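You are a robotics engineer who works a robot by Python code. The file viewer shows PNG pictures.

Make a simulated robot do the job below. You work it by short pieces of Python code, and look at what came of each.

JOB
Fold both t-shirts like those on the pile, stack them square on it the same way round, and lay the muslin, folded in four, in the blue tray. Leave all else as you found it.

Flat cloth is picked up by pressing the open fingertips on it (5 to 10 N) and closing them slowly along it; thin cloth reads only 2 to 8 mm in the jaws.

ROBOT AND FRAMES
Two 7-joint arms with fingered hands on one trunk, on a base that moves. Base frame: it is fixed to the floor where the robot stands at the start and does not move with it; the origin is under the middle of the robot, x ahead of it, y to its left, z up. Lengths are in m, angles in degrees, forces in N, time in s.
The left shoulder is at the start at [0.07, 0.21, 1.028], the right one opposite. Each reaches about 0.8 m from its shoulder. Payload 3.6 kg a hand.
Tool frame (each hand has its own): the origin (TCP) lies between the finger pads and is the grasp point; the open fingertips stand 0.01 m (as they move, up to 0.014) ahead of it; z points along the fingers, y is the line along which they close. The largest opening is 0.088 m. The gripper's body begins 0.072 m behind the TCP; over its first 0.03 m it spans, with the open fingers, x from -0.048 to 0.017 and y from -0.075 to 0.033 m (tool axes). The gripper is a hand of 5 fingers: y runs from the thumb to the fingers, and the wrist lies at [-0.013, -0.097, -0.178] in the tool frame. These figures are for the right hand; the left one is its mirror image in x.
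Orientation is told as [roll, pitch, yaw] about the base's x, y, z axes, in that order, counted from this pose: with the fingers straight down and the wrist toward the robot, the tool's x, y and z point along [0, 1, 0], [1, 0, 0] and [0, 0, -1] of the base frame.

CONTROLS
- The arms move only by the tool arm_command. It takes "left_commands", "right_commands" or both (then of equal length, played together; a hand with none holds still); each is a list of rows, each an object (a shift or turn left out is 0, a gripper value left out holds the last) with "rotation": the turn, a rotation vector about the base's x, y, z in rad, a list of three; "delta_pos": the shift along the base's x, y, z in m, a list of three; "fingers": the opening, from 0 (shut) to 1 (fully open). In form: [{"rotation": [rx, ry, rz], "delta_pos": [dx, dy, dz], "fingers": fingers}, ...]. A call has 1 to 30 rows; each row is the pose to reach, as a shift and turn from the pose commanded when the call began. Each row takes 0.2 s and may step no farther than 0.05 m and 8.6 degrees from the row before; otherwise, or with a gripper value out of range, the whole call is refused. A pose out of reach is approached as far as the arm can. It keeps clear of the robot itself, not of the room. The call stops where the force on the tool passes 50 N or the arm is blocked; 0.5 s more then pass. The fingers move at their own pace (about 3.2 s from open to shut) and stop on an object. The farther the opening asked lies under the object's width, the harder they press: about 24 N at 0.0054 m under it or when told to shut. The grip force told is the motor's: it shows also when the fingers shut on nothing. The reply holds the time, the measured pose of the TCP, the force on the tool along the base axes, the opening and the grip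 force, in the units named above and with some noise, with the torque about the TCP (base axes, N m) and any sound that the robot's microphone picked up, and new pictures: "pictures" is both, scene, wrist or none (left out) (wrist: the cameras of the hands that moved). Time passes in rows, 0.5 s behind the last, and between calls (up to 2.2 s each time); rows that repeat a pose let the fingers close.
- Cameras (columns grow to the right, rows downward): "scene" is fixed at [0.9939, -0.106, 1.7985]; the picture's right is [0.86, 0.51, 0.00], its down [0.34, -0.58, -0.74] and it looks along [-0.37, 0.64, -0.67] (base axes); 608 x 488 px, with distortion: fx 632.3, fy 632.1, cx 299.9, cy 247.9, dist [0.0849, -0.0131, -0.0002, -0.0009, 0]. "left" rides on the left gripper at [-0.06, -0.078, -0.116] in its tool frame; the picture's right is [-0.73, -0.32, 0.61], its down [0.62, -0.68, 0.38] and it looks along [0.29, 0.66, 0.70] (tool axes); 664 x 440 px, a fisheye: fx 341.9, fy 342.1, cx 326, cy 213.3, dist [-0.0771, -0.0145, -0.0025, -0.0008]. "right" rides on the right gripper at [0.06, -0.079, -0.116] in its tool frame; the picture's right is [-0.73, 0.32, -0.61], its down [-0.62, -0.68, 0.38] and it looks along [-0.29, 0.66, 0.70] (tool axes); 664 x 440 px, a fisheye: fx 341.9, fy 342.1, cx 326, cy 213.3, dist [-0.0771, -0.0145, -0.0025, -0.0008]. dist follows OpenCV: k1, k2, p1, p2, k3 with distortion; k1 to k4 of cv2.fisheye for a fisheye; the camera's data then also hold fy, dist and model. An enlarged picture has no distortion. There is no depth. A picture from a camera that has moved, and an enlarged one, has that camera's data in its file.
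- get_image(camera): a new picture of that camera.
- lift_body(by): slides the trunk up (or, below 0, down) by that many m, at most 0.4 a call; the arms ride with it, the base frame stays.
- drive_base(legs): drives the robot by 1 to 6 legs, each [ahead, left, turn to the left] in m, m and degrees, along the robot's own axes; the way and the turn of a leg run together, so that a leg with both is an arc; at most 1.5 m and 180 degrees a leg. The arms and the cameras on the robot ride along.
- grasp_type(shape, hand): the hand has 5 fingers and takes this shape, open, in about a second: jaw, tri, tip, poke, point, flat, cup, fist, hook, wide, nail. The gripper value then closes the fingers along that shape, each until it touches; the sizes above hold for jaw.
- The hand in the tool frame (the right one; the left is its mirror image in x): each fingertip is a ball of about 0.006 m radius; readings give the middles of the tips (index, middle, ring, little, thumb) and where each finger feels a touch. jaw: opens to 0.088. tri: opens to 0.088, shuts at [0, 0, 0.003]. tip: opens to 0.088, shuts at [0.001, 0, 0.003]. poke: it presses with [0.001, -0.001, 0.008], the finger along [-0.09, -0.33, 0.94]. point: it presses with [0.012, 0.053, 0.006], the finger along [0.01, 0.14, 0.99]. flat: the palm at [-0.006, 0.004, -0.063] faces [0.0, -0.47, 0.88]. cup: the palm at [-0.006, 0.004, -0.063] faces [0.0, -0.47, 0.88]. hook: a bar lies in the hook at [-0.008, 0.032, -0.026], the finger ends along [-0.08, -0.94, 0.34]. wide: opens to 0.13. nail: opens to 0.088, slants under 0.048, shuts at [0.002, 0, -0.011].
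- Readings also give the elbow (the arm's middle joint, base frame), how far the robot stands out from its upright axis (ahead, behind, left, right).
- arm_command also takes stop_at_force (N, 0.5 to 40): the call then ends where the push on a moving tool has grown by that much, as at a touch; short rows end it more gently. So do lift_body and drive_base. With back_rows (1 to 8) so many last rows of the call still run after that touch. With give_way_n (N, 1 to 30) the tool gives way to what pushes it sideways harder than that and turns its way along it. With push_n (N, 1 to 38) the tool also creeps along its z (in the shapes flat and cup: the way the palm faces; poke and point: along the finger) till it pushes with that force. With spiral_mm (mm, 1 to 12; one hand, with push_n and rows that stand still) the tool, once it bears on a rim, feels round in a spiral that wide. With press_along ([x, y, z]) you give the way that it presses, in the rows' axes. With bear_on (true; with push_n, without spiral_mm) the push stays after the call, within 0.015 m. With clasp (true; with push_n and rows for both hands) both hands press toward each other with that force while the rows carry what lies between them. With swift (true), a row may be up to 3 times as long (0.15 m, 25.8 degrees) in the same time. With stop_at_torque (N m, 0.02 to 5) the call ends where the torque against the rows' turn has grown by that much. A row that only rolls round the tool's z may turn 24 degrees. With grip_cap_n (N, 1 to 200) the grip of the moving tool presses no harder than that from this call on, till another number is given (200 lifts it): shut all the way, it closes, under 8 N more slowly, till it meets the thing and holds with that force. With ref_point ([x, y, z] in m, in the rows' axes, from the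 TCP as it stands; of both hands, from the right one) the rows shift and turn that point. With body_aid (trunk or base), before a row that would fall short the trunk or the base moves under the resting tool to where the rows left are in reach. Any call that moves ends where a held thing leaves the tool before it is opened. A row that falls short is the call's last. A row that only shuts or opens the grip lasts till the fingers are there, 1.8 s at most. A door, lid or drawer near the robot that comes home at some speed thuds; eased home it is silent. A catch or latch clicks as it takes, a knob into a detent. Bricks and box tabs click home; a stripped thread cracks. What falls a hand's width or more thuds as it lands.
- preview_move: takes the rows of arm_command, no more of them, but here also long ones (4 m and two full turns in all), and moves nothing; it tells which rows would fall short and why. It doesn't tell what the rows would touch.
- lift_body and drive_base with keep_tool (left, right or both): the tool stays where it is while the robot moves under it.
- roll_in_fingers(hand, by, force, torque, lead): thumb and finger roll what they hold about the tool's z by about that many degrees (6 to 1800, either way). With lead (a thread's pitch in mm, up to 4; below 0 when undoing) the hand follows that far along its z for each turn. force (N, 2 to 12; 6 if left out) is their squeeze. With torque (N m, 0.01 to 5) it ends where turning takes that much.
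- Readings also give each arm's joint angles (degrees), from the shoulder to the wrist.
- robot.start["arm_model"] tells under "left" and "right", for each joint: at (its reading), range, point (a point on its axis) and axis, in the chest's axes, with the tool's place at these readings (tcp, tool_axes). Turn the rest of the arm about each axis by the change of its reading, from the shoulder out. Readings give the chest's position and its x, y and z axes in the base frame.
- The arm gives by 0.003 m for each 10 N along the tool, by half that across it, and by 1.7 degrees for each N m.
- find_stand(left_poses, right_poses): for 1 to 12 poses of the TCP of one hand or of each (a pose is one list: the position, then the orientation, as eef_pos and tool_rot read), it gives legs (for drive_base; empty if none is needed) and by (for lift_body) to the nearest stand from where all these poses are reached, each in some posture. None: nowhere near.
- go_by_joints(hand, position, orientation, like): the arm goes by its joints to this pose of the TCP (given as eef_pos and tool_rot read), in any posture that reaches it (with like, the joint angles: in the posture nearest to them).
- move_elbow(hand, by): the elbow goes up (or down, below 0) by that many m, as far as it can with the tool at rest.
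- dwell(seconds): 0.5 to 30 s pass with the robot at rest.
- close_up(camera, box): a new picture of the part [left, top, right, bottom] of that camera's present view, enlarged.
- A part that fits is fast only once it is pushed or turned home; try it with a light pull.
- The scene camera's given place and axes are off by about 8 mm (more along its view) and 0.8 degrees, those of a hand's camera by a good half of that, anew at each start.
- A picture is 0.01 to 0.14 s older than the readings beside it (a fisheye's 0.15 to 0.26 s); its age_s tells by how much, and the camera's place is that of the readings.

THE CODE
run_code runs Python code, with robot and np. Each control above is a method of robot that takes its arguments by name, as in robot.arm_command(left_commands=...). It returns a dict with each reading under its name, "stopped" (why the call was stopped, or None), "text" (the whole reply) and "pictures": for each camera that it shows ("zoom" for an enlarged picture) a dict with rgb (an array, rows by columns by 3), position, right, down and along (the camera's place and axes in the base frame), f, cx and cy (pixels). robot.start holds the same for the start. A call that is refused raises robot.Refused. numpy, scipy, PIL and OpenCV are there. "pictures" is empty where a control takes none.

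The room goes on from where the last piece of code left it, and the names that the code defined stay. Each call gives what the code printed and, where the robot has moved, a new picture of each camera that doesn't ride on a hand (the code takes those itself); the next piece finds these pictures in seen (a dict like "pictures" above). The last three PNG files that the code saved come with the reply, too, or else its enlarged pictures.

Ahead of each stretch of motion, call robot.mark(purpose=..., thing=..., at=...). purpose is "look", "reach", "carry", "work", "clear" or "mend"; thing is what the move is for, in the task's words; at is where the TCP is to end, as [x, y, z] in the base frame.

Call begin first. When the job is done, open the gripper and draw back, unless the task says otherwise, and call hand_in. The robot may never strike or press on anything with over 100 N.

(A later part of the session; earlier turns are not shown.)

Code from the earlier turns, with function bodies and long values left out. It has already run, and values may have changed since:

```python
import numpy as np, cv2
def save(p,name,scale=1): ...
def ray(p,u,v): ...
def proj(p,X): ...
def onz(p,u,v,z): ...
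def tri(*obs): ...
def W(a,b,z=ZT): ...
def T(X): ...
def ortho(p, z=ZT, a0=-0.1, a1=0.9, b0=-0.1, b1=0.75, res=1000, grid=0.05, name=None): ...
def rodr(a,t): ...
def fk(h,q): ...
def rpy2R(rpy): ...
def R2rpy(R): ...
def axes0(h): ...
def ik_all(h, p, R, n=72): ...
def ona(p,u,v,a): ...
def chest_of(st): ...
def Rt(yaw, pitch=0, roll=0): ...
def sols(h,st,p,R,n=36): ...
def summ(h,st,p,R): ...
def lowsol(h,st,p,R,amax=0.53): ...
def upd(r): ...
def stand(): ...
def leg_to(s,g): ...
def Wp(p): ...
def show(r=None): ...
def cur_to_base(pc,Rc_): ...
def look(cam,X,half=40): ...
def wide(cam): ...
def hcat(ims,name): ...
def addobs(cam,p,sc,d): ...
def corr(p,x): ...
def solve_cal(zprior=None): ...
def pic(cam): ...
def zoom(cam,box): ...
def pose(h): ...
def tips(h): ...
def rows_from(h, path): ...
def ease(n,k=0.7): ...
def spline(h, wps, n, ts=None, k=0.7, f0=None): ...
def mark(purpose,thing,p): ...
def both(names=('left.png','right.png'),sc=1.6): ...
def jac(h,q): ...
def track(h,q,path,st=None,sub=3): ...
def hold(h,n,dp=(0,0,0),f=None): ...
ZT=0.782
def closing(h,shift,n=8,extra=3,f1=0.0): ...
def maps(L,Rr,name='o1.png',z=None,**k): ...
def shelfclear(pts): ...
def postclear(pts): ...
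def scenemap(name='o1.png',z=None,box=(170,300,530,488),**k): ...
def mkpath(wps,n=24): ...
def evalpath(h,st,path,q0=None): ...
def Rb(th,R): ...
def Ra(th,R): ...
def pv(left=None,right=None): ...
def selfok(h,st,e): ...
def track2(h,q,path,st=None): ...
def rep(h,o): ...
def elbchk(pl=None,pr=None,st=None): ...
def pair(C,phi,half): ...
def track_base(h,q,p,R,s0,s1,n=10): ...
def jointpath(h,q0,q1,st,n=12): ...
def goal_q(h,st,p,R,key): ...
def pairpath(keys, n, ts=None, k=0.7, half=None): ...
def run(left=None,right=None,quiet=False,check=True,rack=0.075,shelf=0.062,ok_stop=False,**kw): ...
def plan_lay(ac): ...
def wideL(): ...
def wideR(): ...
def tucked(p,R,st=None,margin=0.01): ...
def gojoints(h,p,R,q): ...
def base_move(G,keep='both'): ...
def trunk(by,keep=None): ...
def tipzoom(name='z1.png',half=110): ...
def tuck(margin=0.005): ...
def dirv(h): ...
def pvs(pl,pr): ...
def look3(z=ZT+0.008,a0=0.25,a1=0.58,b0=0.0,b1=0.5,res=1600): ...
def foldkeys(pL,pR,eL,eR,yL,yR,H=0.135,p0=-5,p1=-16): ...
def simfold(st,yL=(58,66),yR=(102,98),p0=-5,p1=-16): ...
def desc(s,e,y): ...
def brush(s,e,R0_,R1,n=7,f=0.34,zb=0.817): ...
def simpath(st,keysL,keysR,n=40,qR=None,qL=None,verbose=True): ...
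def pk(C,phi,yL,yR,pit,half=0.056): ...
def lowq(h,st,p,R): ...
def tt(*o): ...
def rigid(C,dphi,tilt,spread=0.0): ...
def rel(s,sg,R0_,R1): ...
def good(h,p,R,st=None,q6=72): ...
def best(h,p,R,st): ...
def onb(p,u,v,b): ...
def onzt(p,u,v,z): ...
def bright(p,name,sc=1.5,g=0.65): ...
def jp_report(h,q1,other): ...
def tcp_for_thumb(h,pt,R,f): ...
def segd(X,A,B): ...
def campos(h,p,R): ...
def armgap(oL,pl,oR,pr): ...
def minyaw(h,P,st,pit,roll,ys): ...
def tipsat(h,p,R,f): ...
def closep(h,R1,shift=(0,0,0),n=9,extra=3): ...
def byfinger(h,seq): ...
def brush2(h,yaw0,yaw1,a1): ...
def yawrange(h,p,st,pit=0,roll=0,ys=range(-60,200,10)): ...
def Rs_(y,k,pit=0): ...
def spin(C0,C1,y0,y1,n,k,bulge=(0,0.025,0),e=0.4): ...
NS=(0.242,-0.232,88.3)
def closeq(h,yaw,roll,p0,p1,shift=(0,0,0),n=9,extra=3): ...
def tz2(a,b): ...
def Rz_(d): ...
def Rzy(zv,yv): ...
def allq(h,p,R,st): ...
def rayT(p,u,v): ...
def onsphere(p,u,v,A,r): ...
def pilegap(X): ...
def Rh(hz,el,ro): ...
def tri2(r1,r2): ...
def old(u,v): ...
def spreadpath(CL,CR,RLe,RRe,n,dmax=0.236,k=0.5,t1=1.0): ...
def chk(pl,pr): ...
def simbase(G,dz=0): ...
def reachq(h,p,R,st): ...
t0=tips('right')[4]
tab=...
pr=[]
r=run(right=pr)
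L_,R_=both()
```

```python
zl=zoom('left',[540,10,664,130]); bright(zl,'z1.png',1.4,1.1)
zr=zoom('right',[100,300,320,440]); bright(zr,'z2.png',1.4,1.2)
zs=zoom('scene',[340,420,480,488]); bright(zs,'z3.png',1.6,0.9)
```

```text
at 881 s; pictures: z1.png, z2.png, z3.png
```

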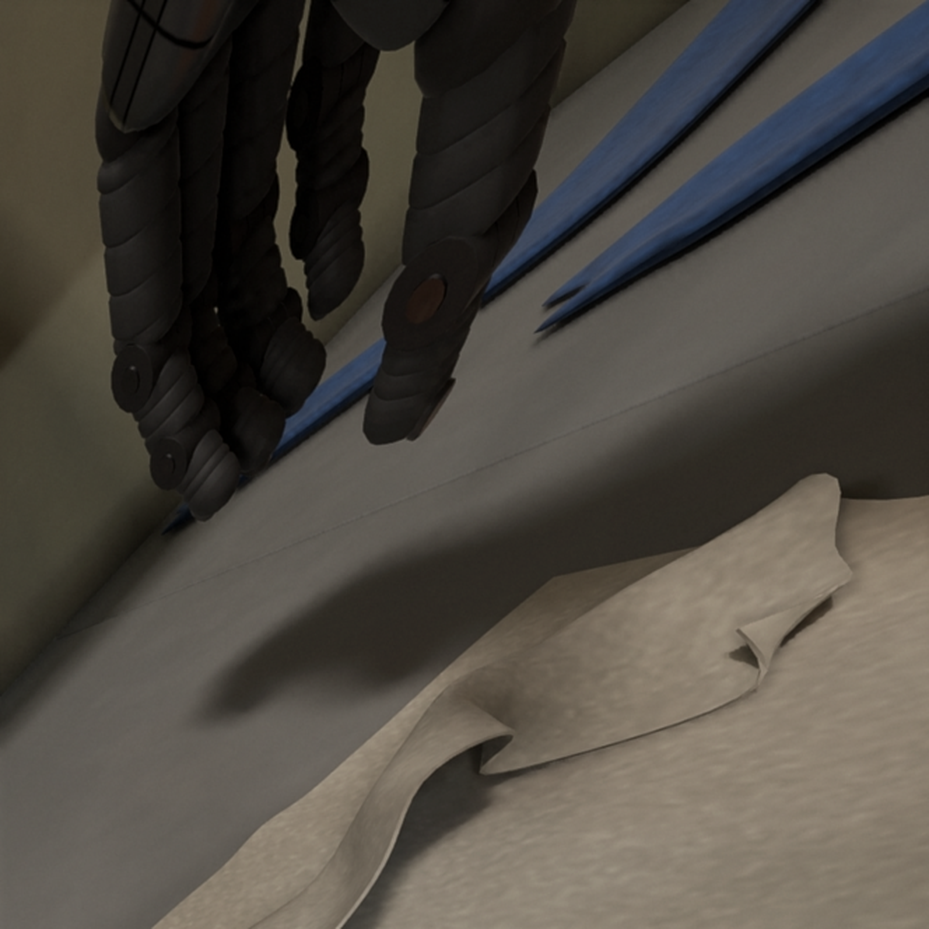

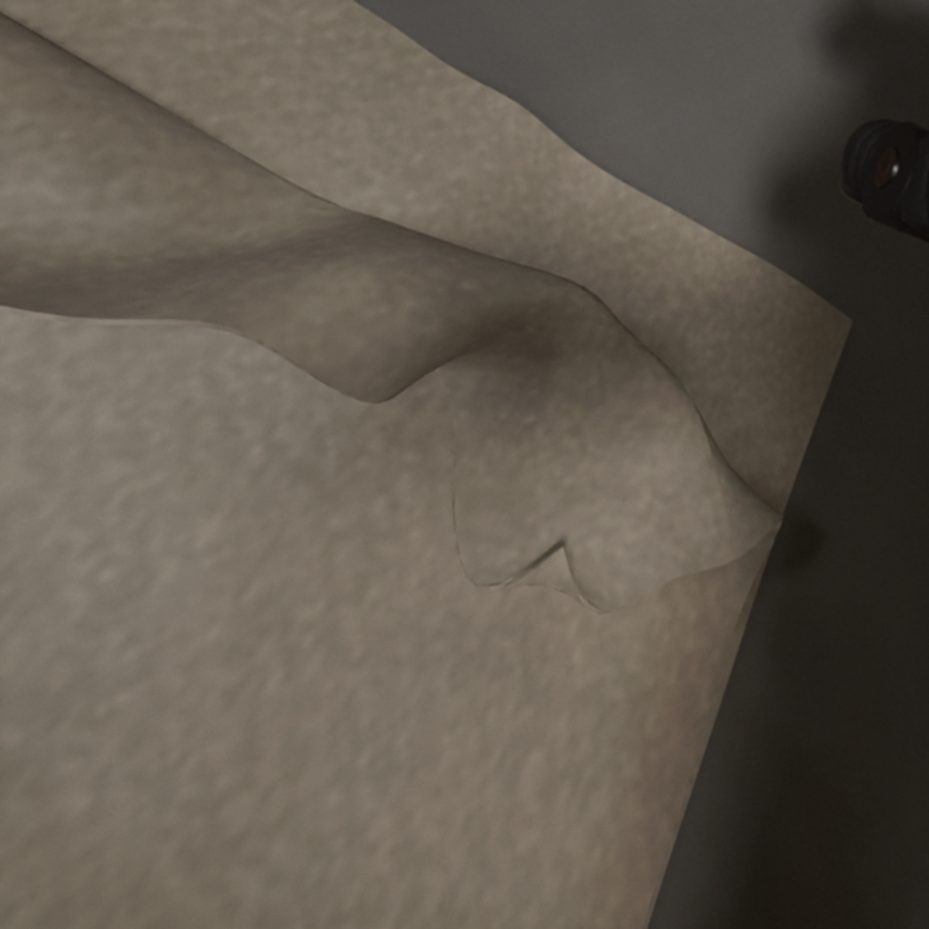

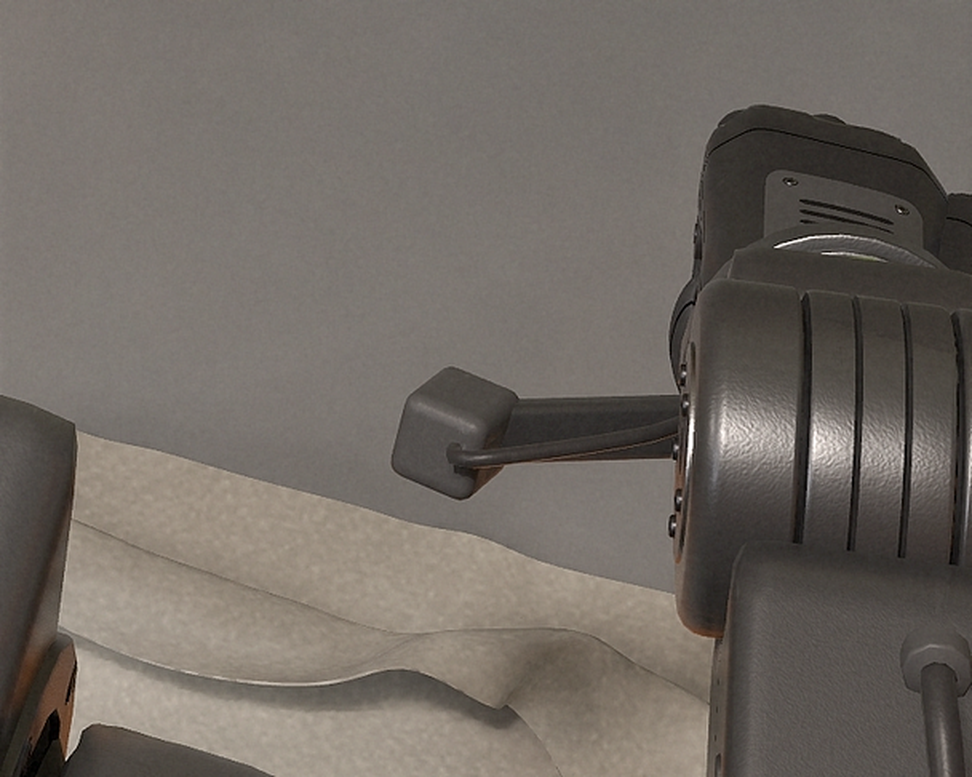

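```python
s=1.4
print('kink',tt((zl,512/s,737/s),(zr,380/s,402/s)),tt((zs,503/1.6,709/1.6),(zr,380/s,402/s)))
print('arch',tt((zs,395/1.6,670/1.6),(zr,215/s,324/s)),tt((zl,425/s,782/s),(zr,215/s,324/s)))
print('Btip',tt((zl,738/s,629/s),(zr,564/s,540/s)))
print('Bfold l',tt((zl,758/s,690/s),(zr,490/s,586/s)),'r',tt((zl,850/s,578/s),(zr,605/s,610/s)))
print('rend',tt((zl,825/s,475/s),(zr,780/s,517/s)))
print('C',tt((zl,552/s,577/s),(zr,852/s,321/s)))
print('low kink',onzt(zl,482/s,773/s,0.791))
ortho(zr,z=ZT+0.010,a0=0.38,a1=0.57,b0=0.10,b1=0.24,res=5000,grid=0.01,name='o1.png');
```

```text
kink (array([0.461, 0.167, 0.804]), [0.0002, 0.0002]) (array([0.462, 0.168, 0.804]), [0.0011, 0.0011])
arch (array([0.437, 0.167, 0.81 ]), [0.0001, 0.0001]) (array([0.438, 0.165, 0.814]), [0.0013, 0.0013])
Btip (array([0.501, 0.162, 0.791]), [0.0007, 0.0007])
Bfold l (array([0.496, 0.155, 0.782]), [0.0003, 0.0003]) r (array([0.514, 0.157, 0.789]), [0.0005, 0.0005])
rend (array([0.539, 0.177, 0.794]), [0.0016, 0.0016])
C (array([0.547, 0.221, 0.782]), [0.0, 0.0])
low kink [0.465 0.176 0.791]
at 881 s; pictures: o1.png
```

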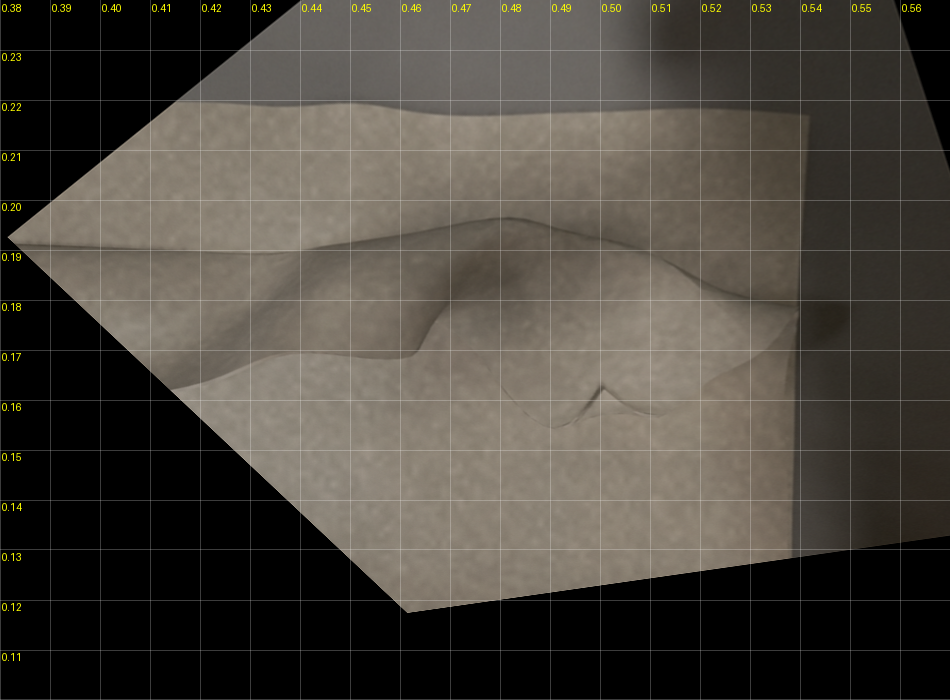

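```python
def thumbpath(h,keys,n,k=0.5,ts=None):
    return spline(h,[(tcp_for_thumb(h,pt,R,f),R,f) for pt,R,f in keys],n,ts=ts,k=k)
keys=[((0.468,0.150,0.838),Rt(94,-16),0.5),((0.449,0.138,0.810),Rt(96,-20),0.55),((0.446,0.150,0.797),Rt(96,-21),0.55),((0.449,0.168,0.797),Rt(95,-21),0.55),((0.463,0.179,0.799),Rt(92,-21),0.55),((0.490,0.182,0.800),Rt(86,-21),0.55)]
pr=thumbpath('right',keys,20,ts=[0.25,0.42,0.54,0.68,0.82,1.0])
pl=spline('left',[((0.283,0.187,0.822),Rt(76,-14),None),((0.283,0.187,0.822),Rt(76,-14),None)],20,ts=[0.35,1])
chk(pl,pr)
print(np.round([tipsat('right',*x)[4] for x in pr],3))
print(min(pilegap(pl[-1][0]+pl[-1][1]@np.array(v)) for v in [(0.048,-0.075,-0.072),(0.048,-0.075,-0.10),(0.048,0.033,-0.072),(0.053,-0.097,-0.178),(0.04,-0.13,-0.16)]))
```

```text
every row is in reach
  left shelf 0.285 rack 0.359 q6 -77 q4 100..101 flags [] end [ 42  22 -97 101 -13 -71  92] [-0.04  0.04  1.06]
  right shelf 0.224 rack 0.108 q6 -57 q4 106..118 flags [] end [-17   6   0 106  -1 -31   7] [ 0.49 -0.24  0.98]
armgap [0.149 0.147 0.161 0.084]
Traceback (most recent call last):
  File "code398", line 7, in <module>
    print(np.round([tipsat('right',*x)[4] for x in pr],3))
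                    ~~~~~~~~~~~~~~~~~~^^^
IndexError: index 4 is out of bounds for axis 0 with size 4
at 881 s; pictures: scene
```

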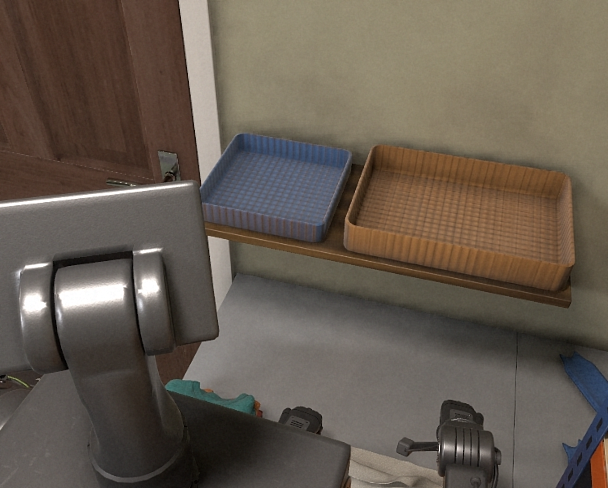

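```python
print(np.round([np.r_[tipsat('right',*x)[-1],tipsat('right',*x)[1]] for x in pr],3))
pl=spline('left',[((0.2837,0.1865,0.822),Rt(79,-14),None),((0.2837,0.1865,0.822),Rt(79,-14),None)],20,ts=[0.35,1])
chk(pl,pr)
print([round(pilegap(pl[-1][0]+pl[-1][1]@np.array(v)),3) for v in [(0.048,-0.075,-0.072),(0.048,-0.075,-0.10),(0.048,0.033,-0.072),(0.053,-0.097,-0.178),(0.04,-0.13,-0.16)]])
```

```text
[[0.496 0.205 0.858 0.504 0.249 0.863]
 [0.491 0.193 0.856 0.499 0.239 0.863]
 [0.486 0.18  0.853 0.493 0.228 0.861]
 [0.48  0.168 0.849 0.487 0.218 0.859]
 [0.474 0.157 0.844 0.48  0.21  0.856]
 [0.467 0.149 0.838 0.472 0.204 0.852]
 [0.459 0.143 0.829 0.464 0.2   0.845]
 [0.452 0.139 0.818 0.455 0.197 0.836]
 [0.448 0.138 0.809 0.451 0.197 0.828]
 [0.446 0.145 0.8   0.449 0.203 0.82 ]
 [0.446 0.152 0.798 0.449 0.21  0.818]
 [0.447 0.161 0.798 0.451 0.219 0.818]
 [0.449 0.168 0.798 0.453 0.226 0.818]
 [0.454 0.174 0.799 0.459 0.232 0.819]
 [0.46  0.178 0.8   0.467 0.236 0.82 ]
 [0.466 0.179 0.8   0.474 0.237 0.82 ]
 [0.473 0.18  0.801 0.482 0.238 0.82 ]
 [0.479 0.181 0.801 0.49  0.238 0.821]
 [0.485 0.182 0.801 0.497 0.238 0.821]
 [0.49  0.182 0.801 0.503 0.238 0.821]]
every row is in reach
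  left shelf 0.287 rack 0.358 q6 -78 q4 100..100 flags [] end [ 41  21 -97 100 -13 -74  93] [-0.03  0.04  1.06]
  right shelf 0.224 rack 0.108 q6 -57 q4 106..118 flags [] end [-17   6   0 106  -1 -31   7] [ 0.49 -0.24  0.98]
armgap [0.142 0.143 0.16  0.078]
[np.float64(0.029), np.float64(0.038), np.float64(0.055), np.float64(0.097), np.float64(0.077)]
at 881 s; pictures: scene
```

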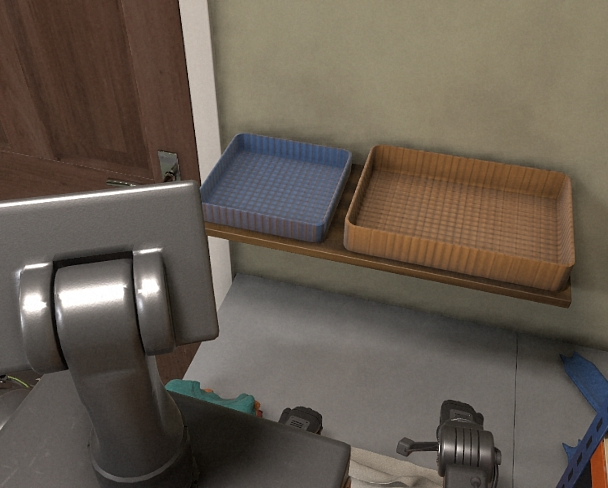

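```python
mark('mend','muslin',pr[-1][0])
r=run(left=pl,right=pr)
L_,R_=both()
zl=zoom('left',[540,10,664,130]); bright(zl,'z1.png',1.3,0.7)
```

```text
stopped: None t 885.3
left [0.2837 0.1864 0.8218] [ -0.2 -14.   79.3] F [-0.8  0.8 -1. ] w 0.0 g 24.0 elb [-0.04  0.03  1.05] q [ 41  21 -96 101 -13 -74  93]
right [0.4916 0.2091 0.8128] [  0. -21.  86.] F [ 0.7 -1.9 -0.7] w 0.0479 g 0.1 elb [ 0.53 -0.24  0.98] q [-16  13  -7 106  -8 -32  22]
stand [ 0.248 -0.235 87.8    1.28 ] out [0.5, 0.27, 0.35, 0.34]
at 886 s; pictures: scene, left.png, right.png, z1.png
```

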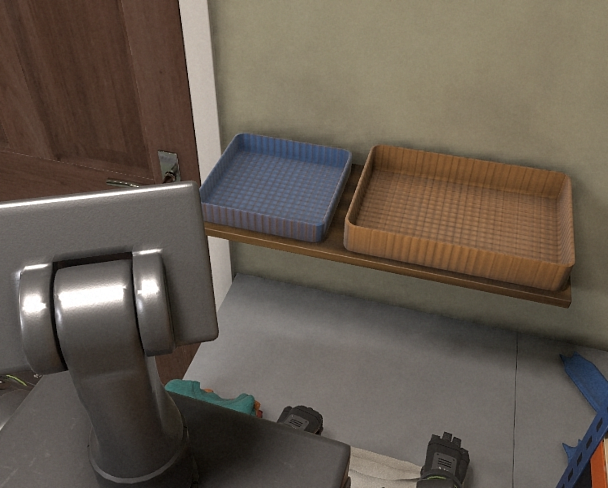

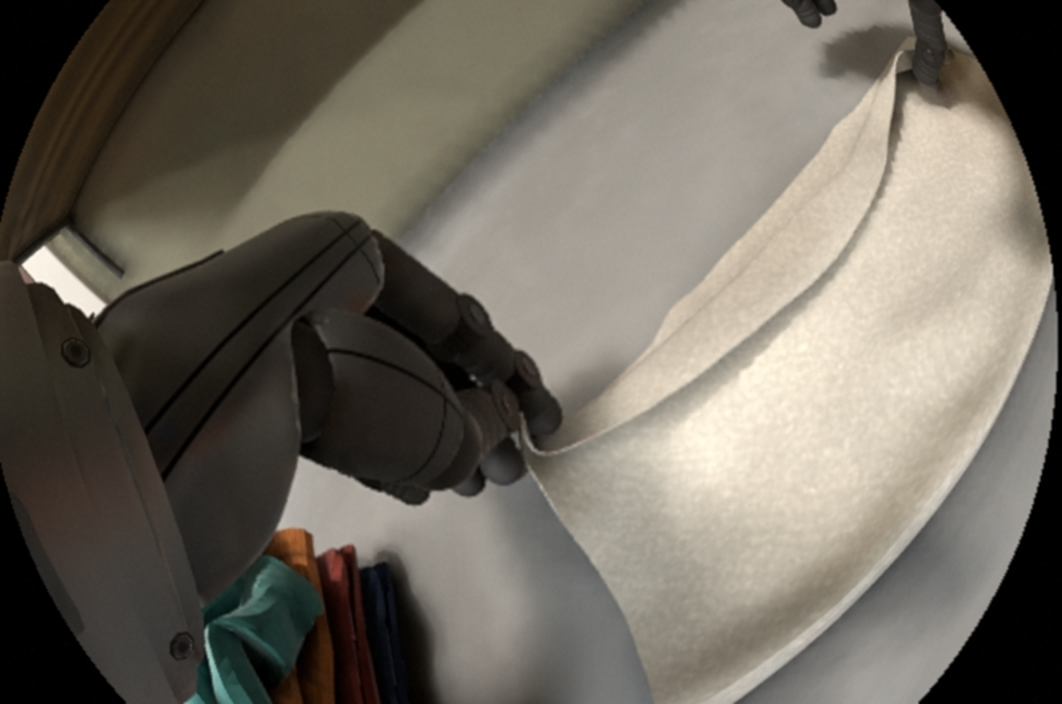

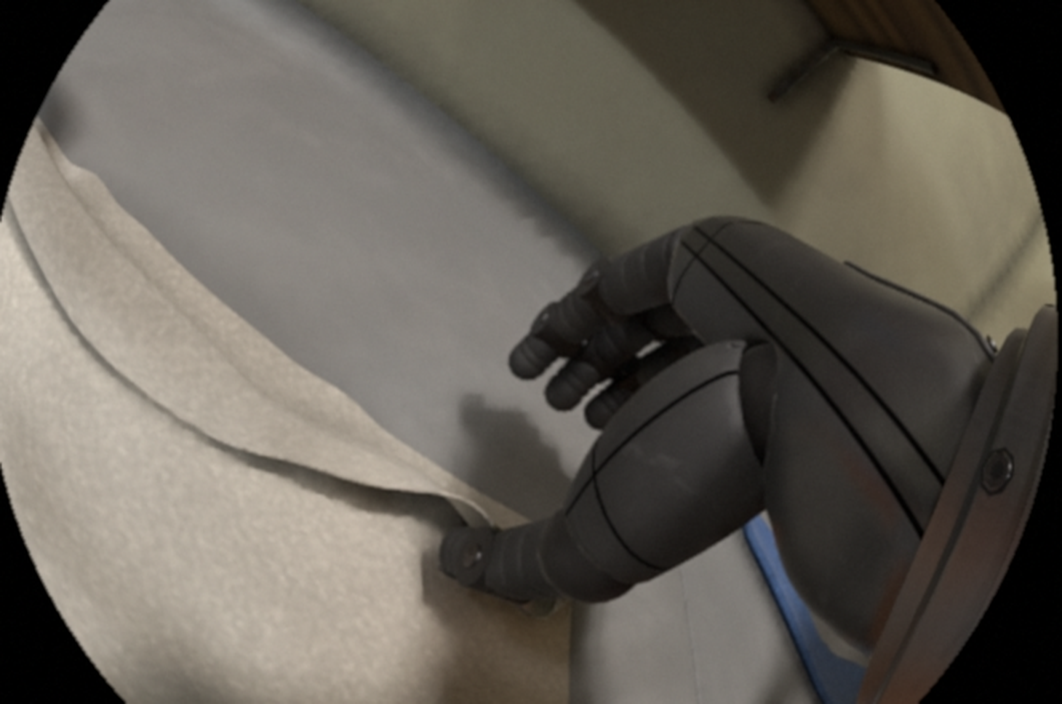

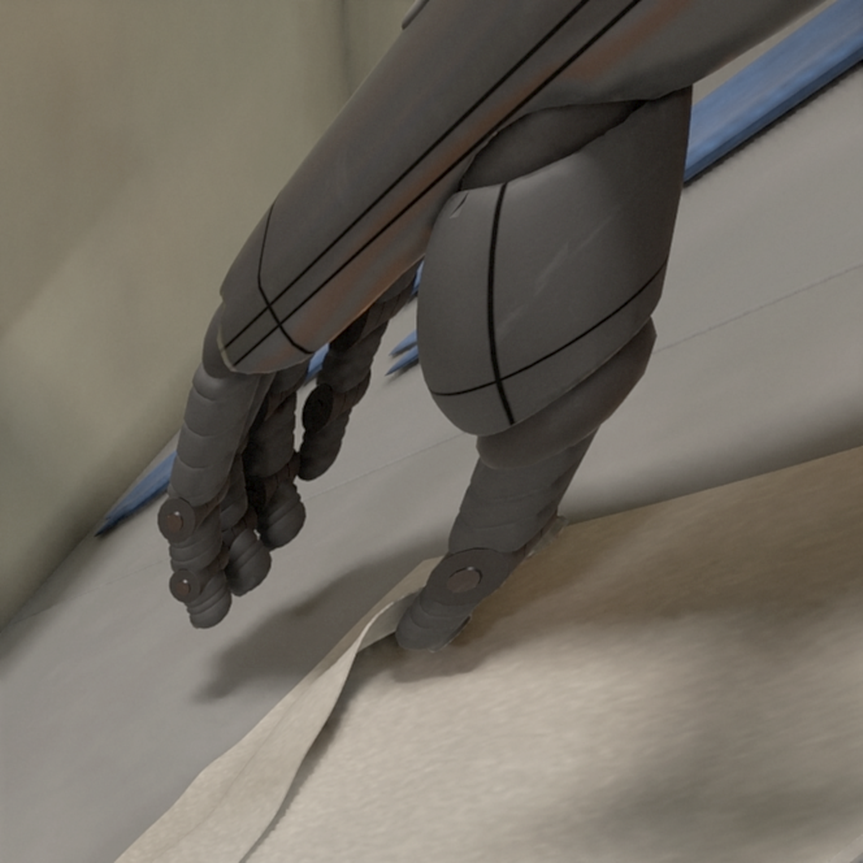

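```python
zr=zoom('right',[230,280,390,420]); bright(zr,'z2.png',1.4,0.65)
ortho(R_,z=ZT+0.008,a0=0.26,a1=0.58,b0=0.08,b1=0.26,res=3000,grid=0.02,name='o1.png')
ortho(L_,z=ZT+0.008,a0=0.26,a1=0.58,b0=0.06,b1=0.26,res=3000,grid=0.02,name='o2.png');print(np.round(tips('right'),3))
```

```text
[[0.489 0.239 0.82 ]
 [0.504 0.237 0.821]
 [0.517 0.235 0.824]
 [0.528 0.233 0.834]
 [0.49  0.181 0.798]]
at 886 s; pictures: z2.png, o1.png, o2.png
```

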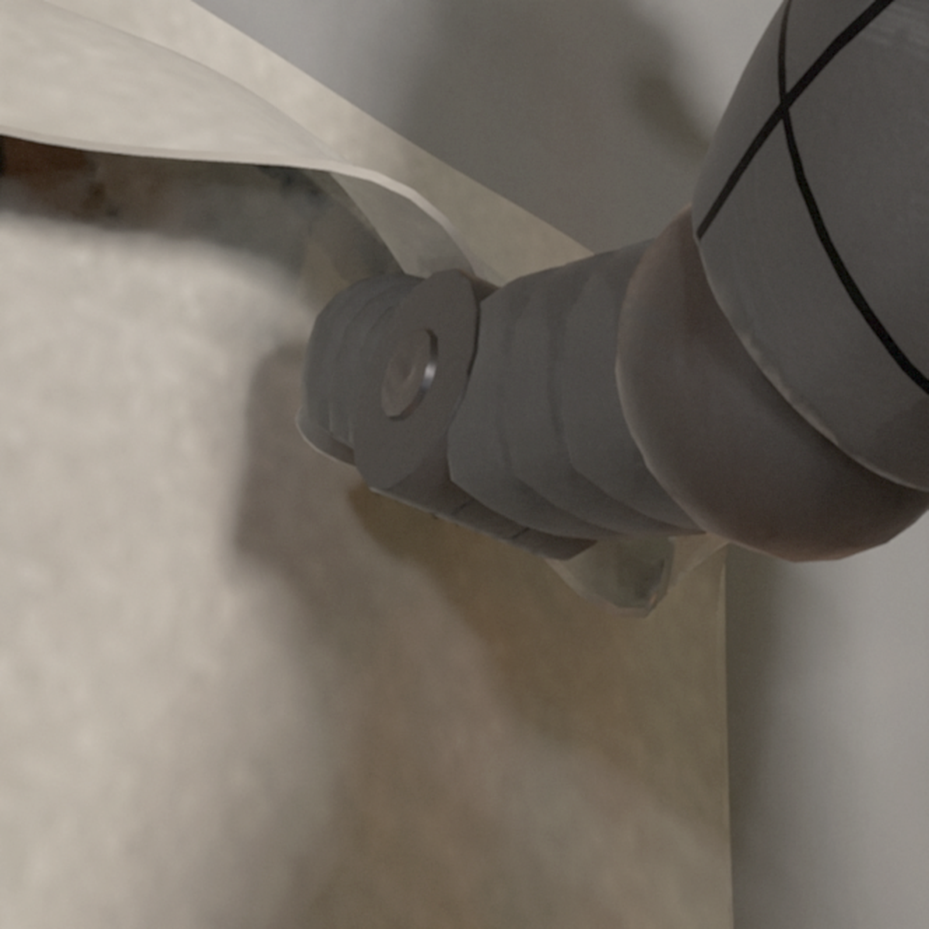

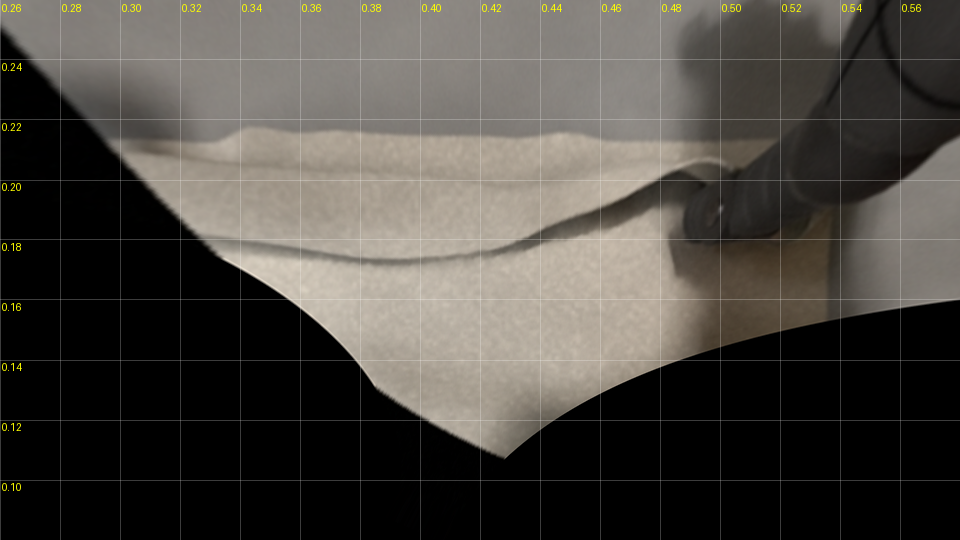

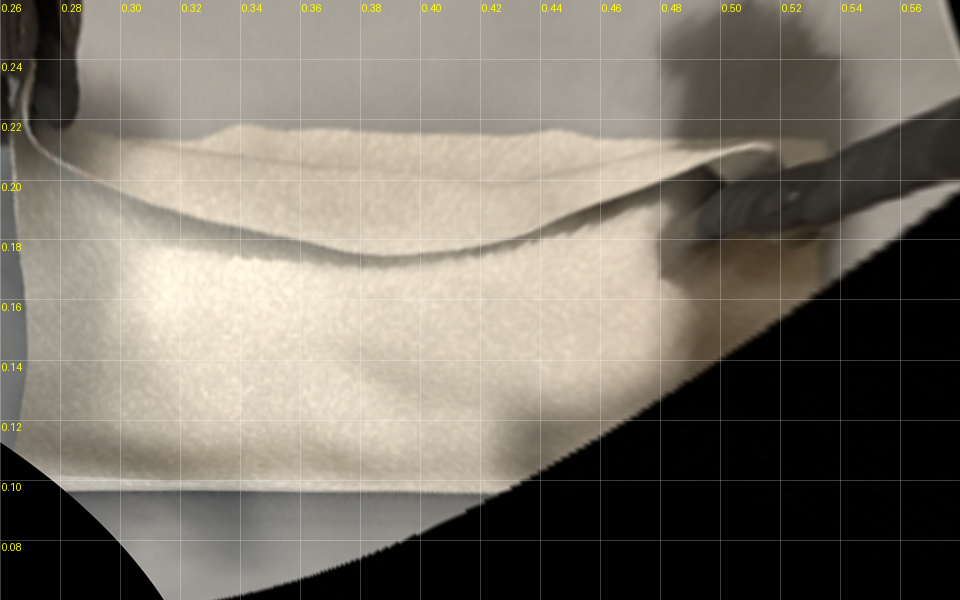

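```python
print('B',tt((zl,565/1.3,522/1.3),(zr,640/1.4,610/1.4)),'edge',tt((zl,375/1.3,615/1.3),(zr,385/1.4,180/1.4)))
t0=np.array([0.490,0.182,0.801]); pr=[]
fs=np.r_[np.linspace(0.55,0,11)[1:],0,0,0]
for i,f in enumerate(fs):
    t=min(1,(i+1)/10); R=Rt(86-4*t,-21); pr.append((tcp_for_thumb('right',t0+t*np.array([0.006,0.003,0.0]),R,f),R,f))
print(np.round(tipsat('right',*pr[-1]),3))
chk(None,pr)
mark('mend','muslin',pr[-1][0])
r=run(right=pr,grip_cap_n=12)
L_,R_=both()
zl=zoom('left',[540,10,664,130]); bright(zl,'z1.png',1.3,0.7)
```

```text
B (array([0.514, 0.171, 0.802]), [0.0002, 0.0002]) edge (array([0.478, 0.185, 0.812]), [0.0003, 0.0003])
[[0.493 0.198 0.806]
 [0.507 0.196 0.805]
 [0.52  0.193 0.808]
 [0.496 0.185 0.802]]
every row is in reach
  right shelf 0.297 rack 0.118 q6 -32 q4 106..107 flags [] end [-20   9  -4 107 -13 -30  24] [ 0.5  -0.25  0.98]
stopped: None t 888.7
left [0.2836 0.1864 0.8219] [ -0.2 -14.   79.3] F [-0.7  1.  -1.1] w 0.0 g 24.3 elb [-0.04  0.03  1.05] q [ 41  21 -96 101 -13 -74  93]
right [0.4973 0.191  0.805 ] [  0.1 -21.2  81.8] F [ 1.1 -0.8 -0.6] w 0.0 g 12.0 elb [ 0.52 -0.25  0.99] q [-19  12  -7 107 -17 -31  31]
stand [ 0.248 -0.235 87.8    1.28 ] out [0.46, 0.27, 0.35, 0.33]
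at 889 s; pictures: scene, left.png, right.png, z1.png
```

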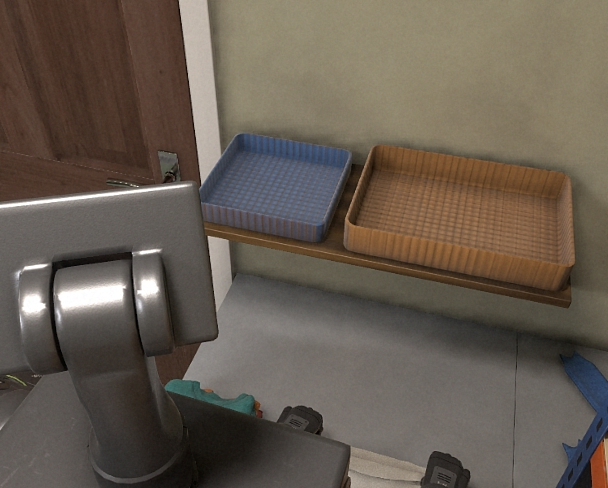

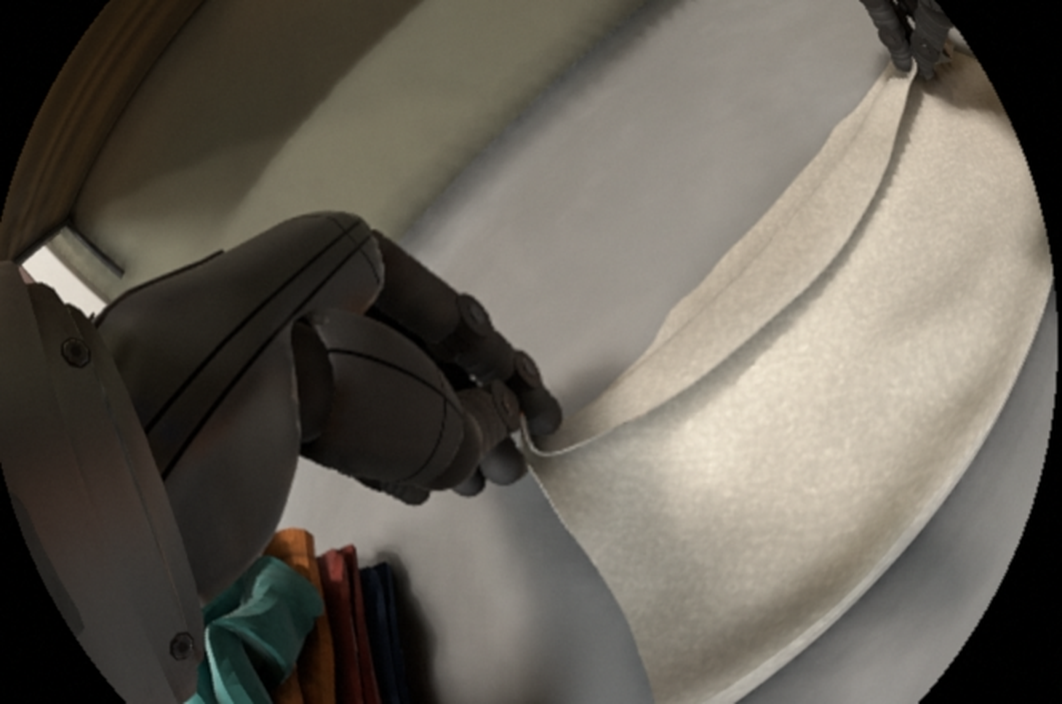

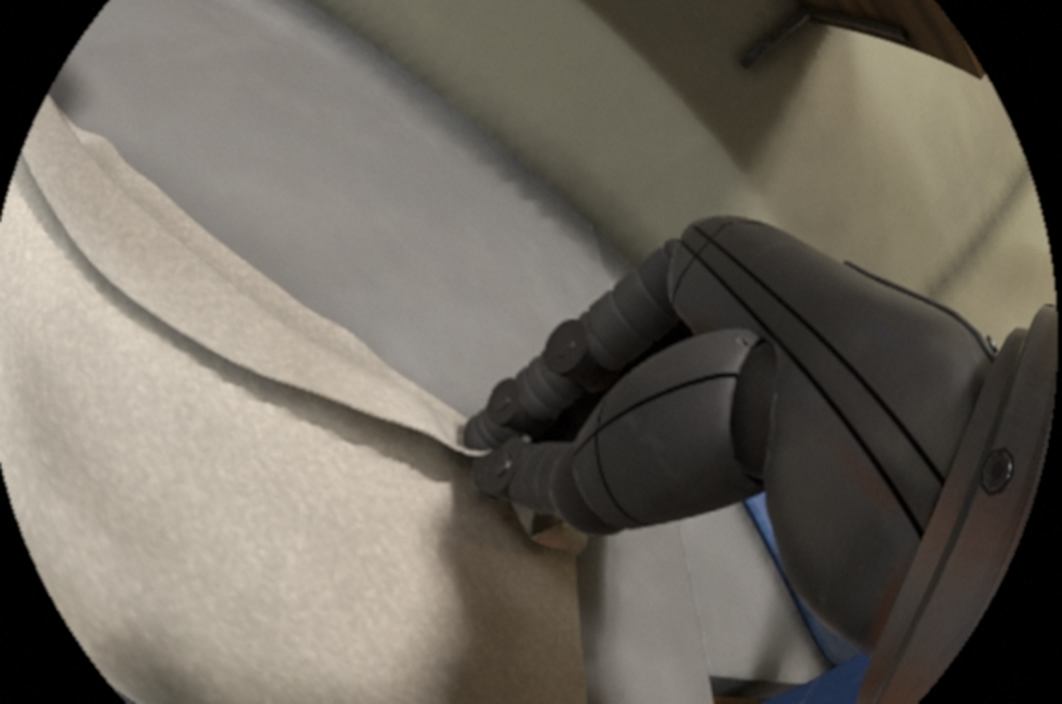

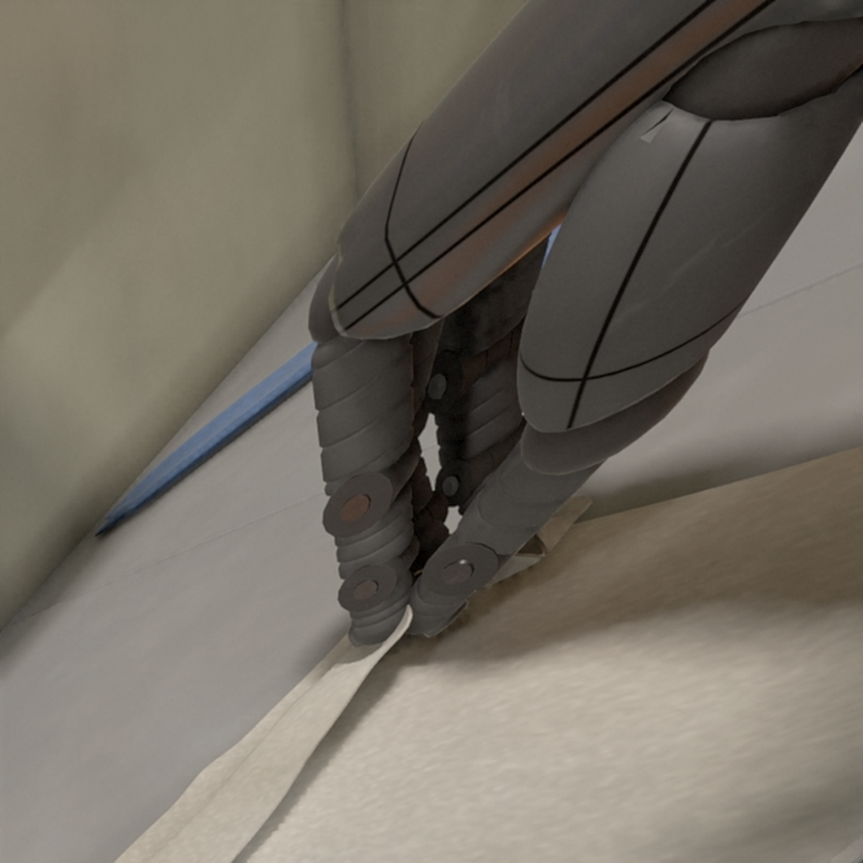

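```python
pr=spline('right',[((0.505,0.196,0.835),Rt(84,-16),None),((0.513,0.190,0.865),Rt(86,-10),None)],8)
pl=spline('left',[((0.282,0.180,0.845),Rt(80,-16),None)],8)
chk(pl,pr)
mark('mend','muslin',pr[-1][0])
r=run(left=pl,right=pr)
L_,R_=both()
zl=zoom('left',[520,0,664,140]); bright(zl,'z1.png',1.3,0.7)
```

```text
every row is in reach
  left shelf 0.285 rack 0.365 q6 -79 q4 101..106 flags [] end [ 41  22 -96 106 -15 -79  93] [-0.04  0.04  1.06]
  right shelf 0.256 rack 0.068 q6 -56 q4 107..119 flags [] end [-14  26  -9 119   4 -56  26] [ 0.59 -0.22  1.  ]
armgap [0.171 0.164 0.215 0.105]
  right shelf 0.256 rack 0.068 q6 -56 q4 107..119 flags [] end [-14  26  -9 119   4 -56  26] [ 0.59 -0.22  1.  ]
Traceback (most recent call last):
  File "code403", line 5, in <module>
    r=run(left=pl,right=pr)
  File "code62", line 13, in run
    rep(h,o); raise RuntimeError('clearance gate: '+h)
              ^^^^^^^^^^^^^^^^^^^^^^^^^^^^^^^^^^^^^^^^
RuntimeError: clearance gate: right
at 889 s; pictures: scene
```

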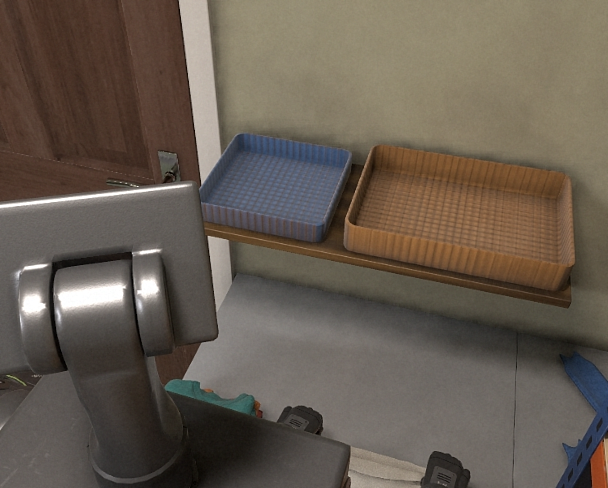

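```python
pl=spline('left',[((0.282,0.183,0.845),Rt(78,-18),None)],8)
for y,pt in((80,-21),(74,-21),(70,-18),(74,-15),(66,-21)):
    pr=spline('right',[((0.505,0.198,0.835),Rt((82+y)/2,(-21+pt)/2),None),((0.513,0.194,0.862),Rt(y,pt),None)],8)
    print(y,pt); chk(pl,pr)
```

```text
80 -21
every row is in reach
  left shelf 0.287 rack 0.365 q6 -76 q4 101..106 flags [] end [ 41  23 -97 106 -17 -76  93] [-0.04  0.04  1.06]
  right shelf 0.281 rack 0.105 q6 -42 q4 107..118 flags [] end [-20  16  -5 118 -12 -42  30] [ 0.54 -0.25  0.99]
armgap [0.17  0.163 0.215 0.105]
74 -21
every row is in reach
  left shelf 0.287 rack 0.365 q6 -76 q4 101..106 flags [] end [ 41  23 -97 106 -17 -76  93] [-0.04  0.04  1.06]
  right shelf 0.280 rack 0.121 q6 -45 q4 107..118 flags [] end [-19   9  -4 118 -19 -45  31] [ 0.51 -0.25  0.98]
armgap [0.169 0.162 0.214 0.104]
70 -18
every row is in reach
  left shelf 0.287 rack 0.365 q6 -76 q4 101..106 flags [] end [ 41  23 -97 106 -17 -76  93] [-0.04  0.04  1.06]
  right shelf 0.272 rack 0.122 q6 -50 q4 107..118 flags [] end [-17   6  -3 118 -21 -50  31] [ 0.49 -0.24  0.98]
armgap [0.168 0.159 0.214 0.104]
74 -15
every row is in reach
  left shelf 0.287 rack 0.365 q6 -76 q4 101..106 flags [] end [ 41  23 -97 106 -17 -76  93] [-0.04  0.04  1.06]
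  right shelf 0.265 rack 0.119 q6 -54 q4 107..118 flags [] end [-16  12  -5 118 -13 -54  30] [ 0.52 -0.23  0.98]
armgap [0.169 0.162 0.214 0.104]
66 -21
every row is in reach
  left shelf 0.287 rack 0.365 q6 -76 q4 101..106 flags [] end [ 41  23 -97 106 -17 -76  93] [-0.04  0.04  1.06]
  right shelf 0.277 rack 0.123 q6 -48 q4 107..117 flags [] end [-18   4  -4 117 -29 -48  38] [ 0.48 -0.24  0.98]
armgap [0.158 0.153 0.214 0.102]
at 889 s; pictures: scene
```

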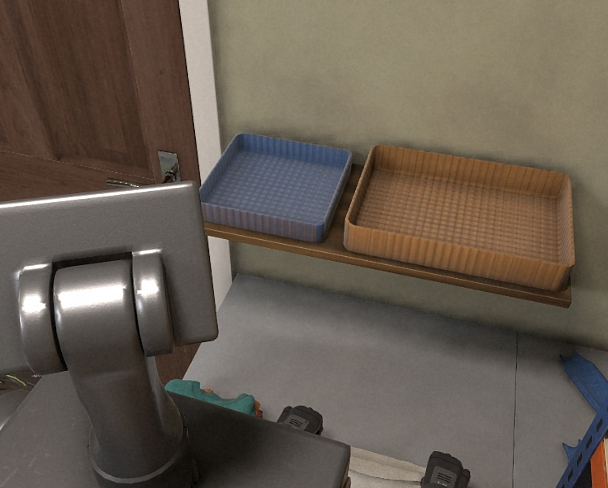

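```python
pr=spline('right',[((0.505,0.198,0.835),Rt(77,-19),None),((0.513,0.194,0.862),Rt(74,-17),None)],8)
mark('mend','muslin',pr[-1][0])
r=run(left=pl,right=pr)
L_,R_=both()
zl=zoom('left',[520,0,664,140]); bright(zl,'z1.png',1.3,0.7)
```

```text
stopped: None t 891.0
left [0.2835 0.1832 0.8457] [  0.  -18.2  77.6] F [ 3.6  1.5 -1.1] w 0.0 g 24.4 elb [-0.04  0.04  1.06] q [ 41  23 -97 106 -18 -76  93]
right [0.5113 0.1934 0.8622] [  0.  -16.9  73.9] F [-3.5 -1.3 -1.2] w 0.0 g 12.8 elb [ 0.53 -0.24  0.98] q [-17  13  -6 118 -16 -52  33]
stand [ 0.248 -0.235 87.8    1.28 ] out [0.47, 0.27, 0.36, 0.34]
at 891 s; pictures: scene, left.png, right.png, z1.png
```

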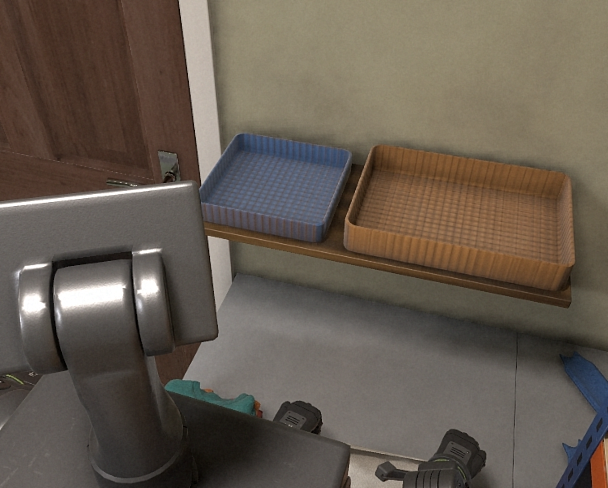

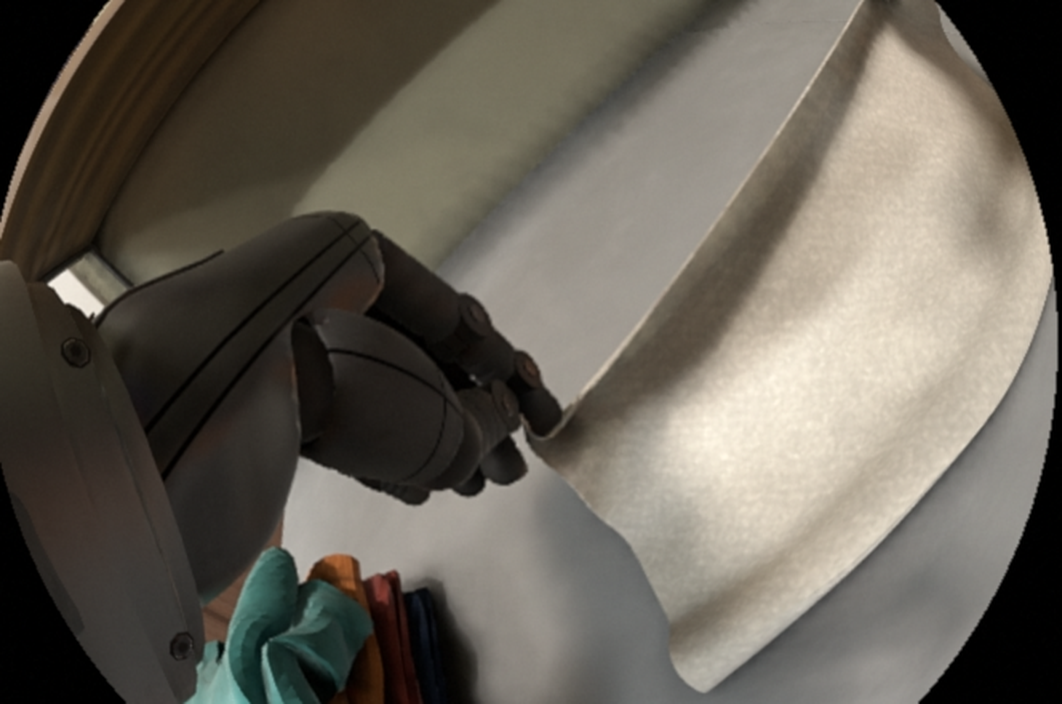

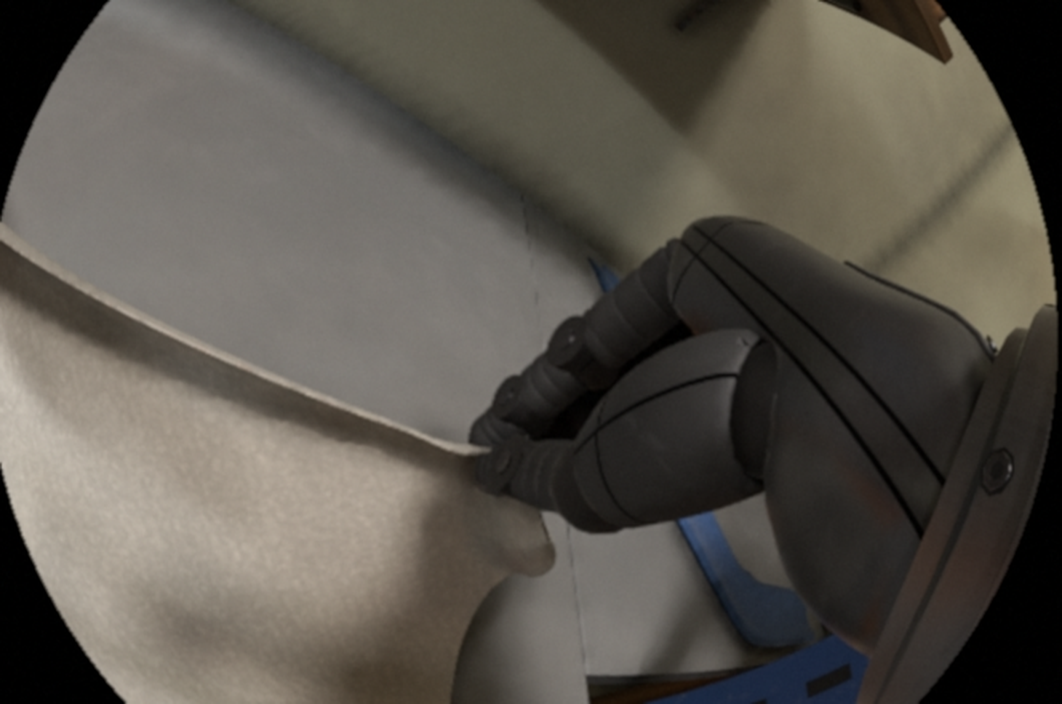

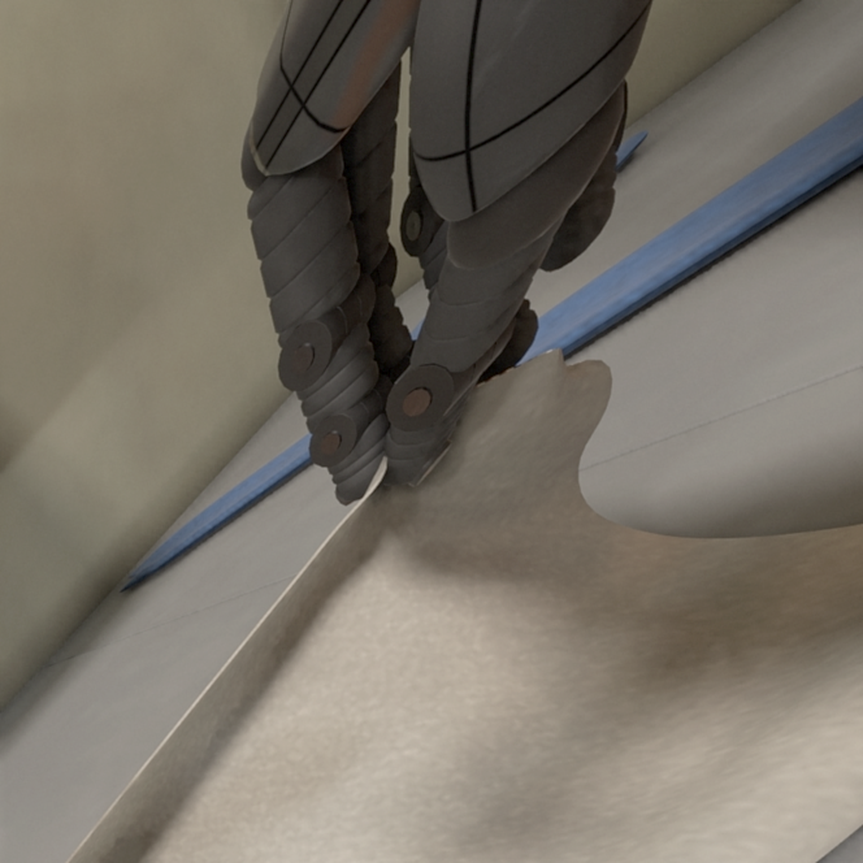

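```python
for u,v in((705,692),(800,617),(900,520),(1000,400)):
    print([onzt(L_,u/1.6,v/1.6,z) for z in (0.784,0.790)])
zs=zoom('scene',[300,400,500,488]); bright(zs,'z3.png',1.5,0.8)
zr=zoom('right',[230,250,390,410]); bright(zr,'z2.png',1.2,0.65)
zl2=zoom('left',[280,200,480,440]); bright(zl2,'z1.png',1.2,0.65)
```

```text
[array([0.267, 0.112, 0.784]), array([0.269, 0.11 , 0.79 ])]
[array([0.302, 0.111, 0.784]), array([0.302, 0.109, 0.79 ])]
[array([0.34 , 0.109, 0.784]), array([0.339, 0.107, 0.79 ])]
[array([0.388, 0.101, 0.784]), array([0.386, 0.1  , 0.79 ])]
at 891 s; pictures: z3.png, z2.png, z1.png
```

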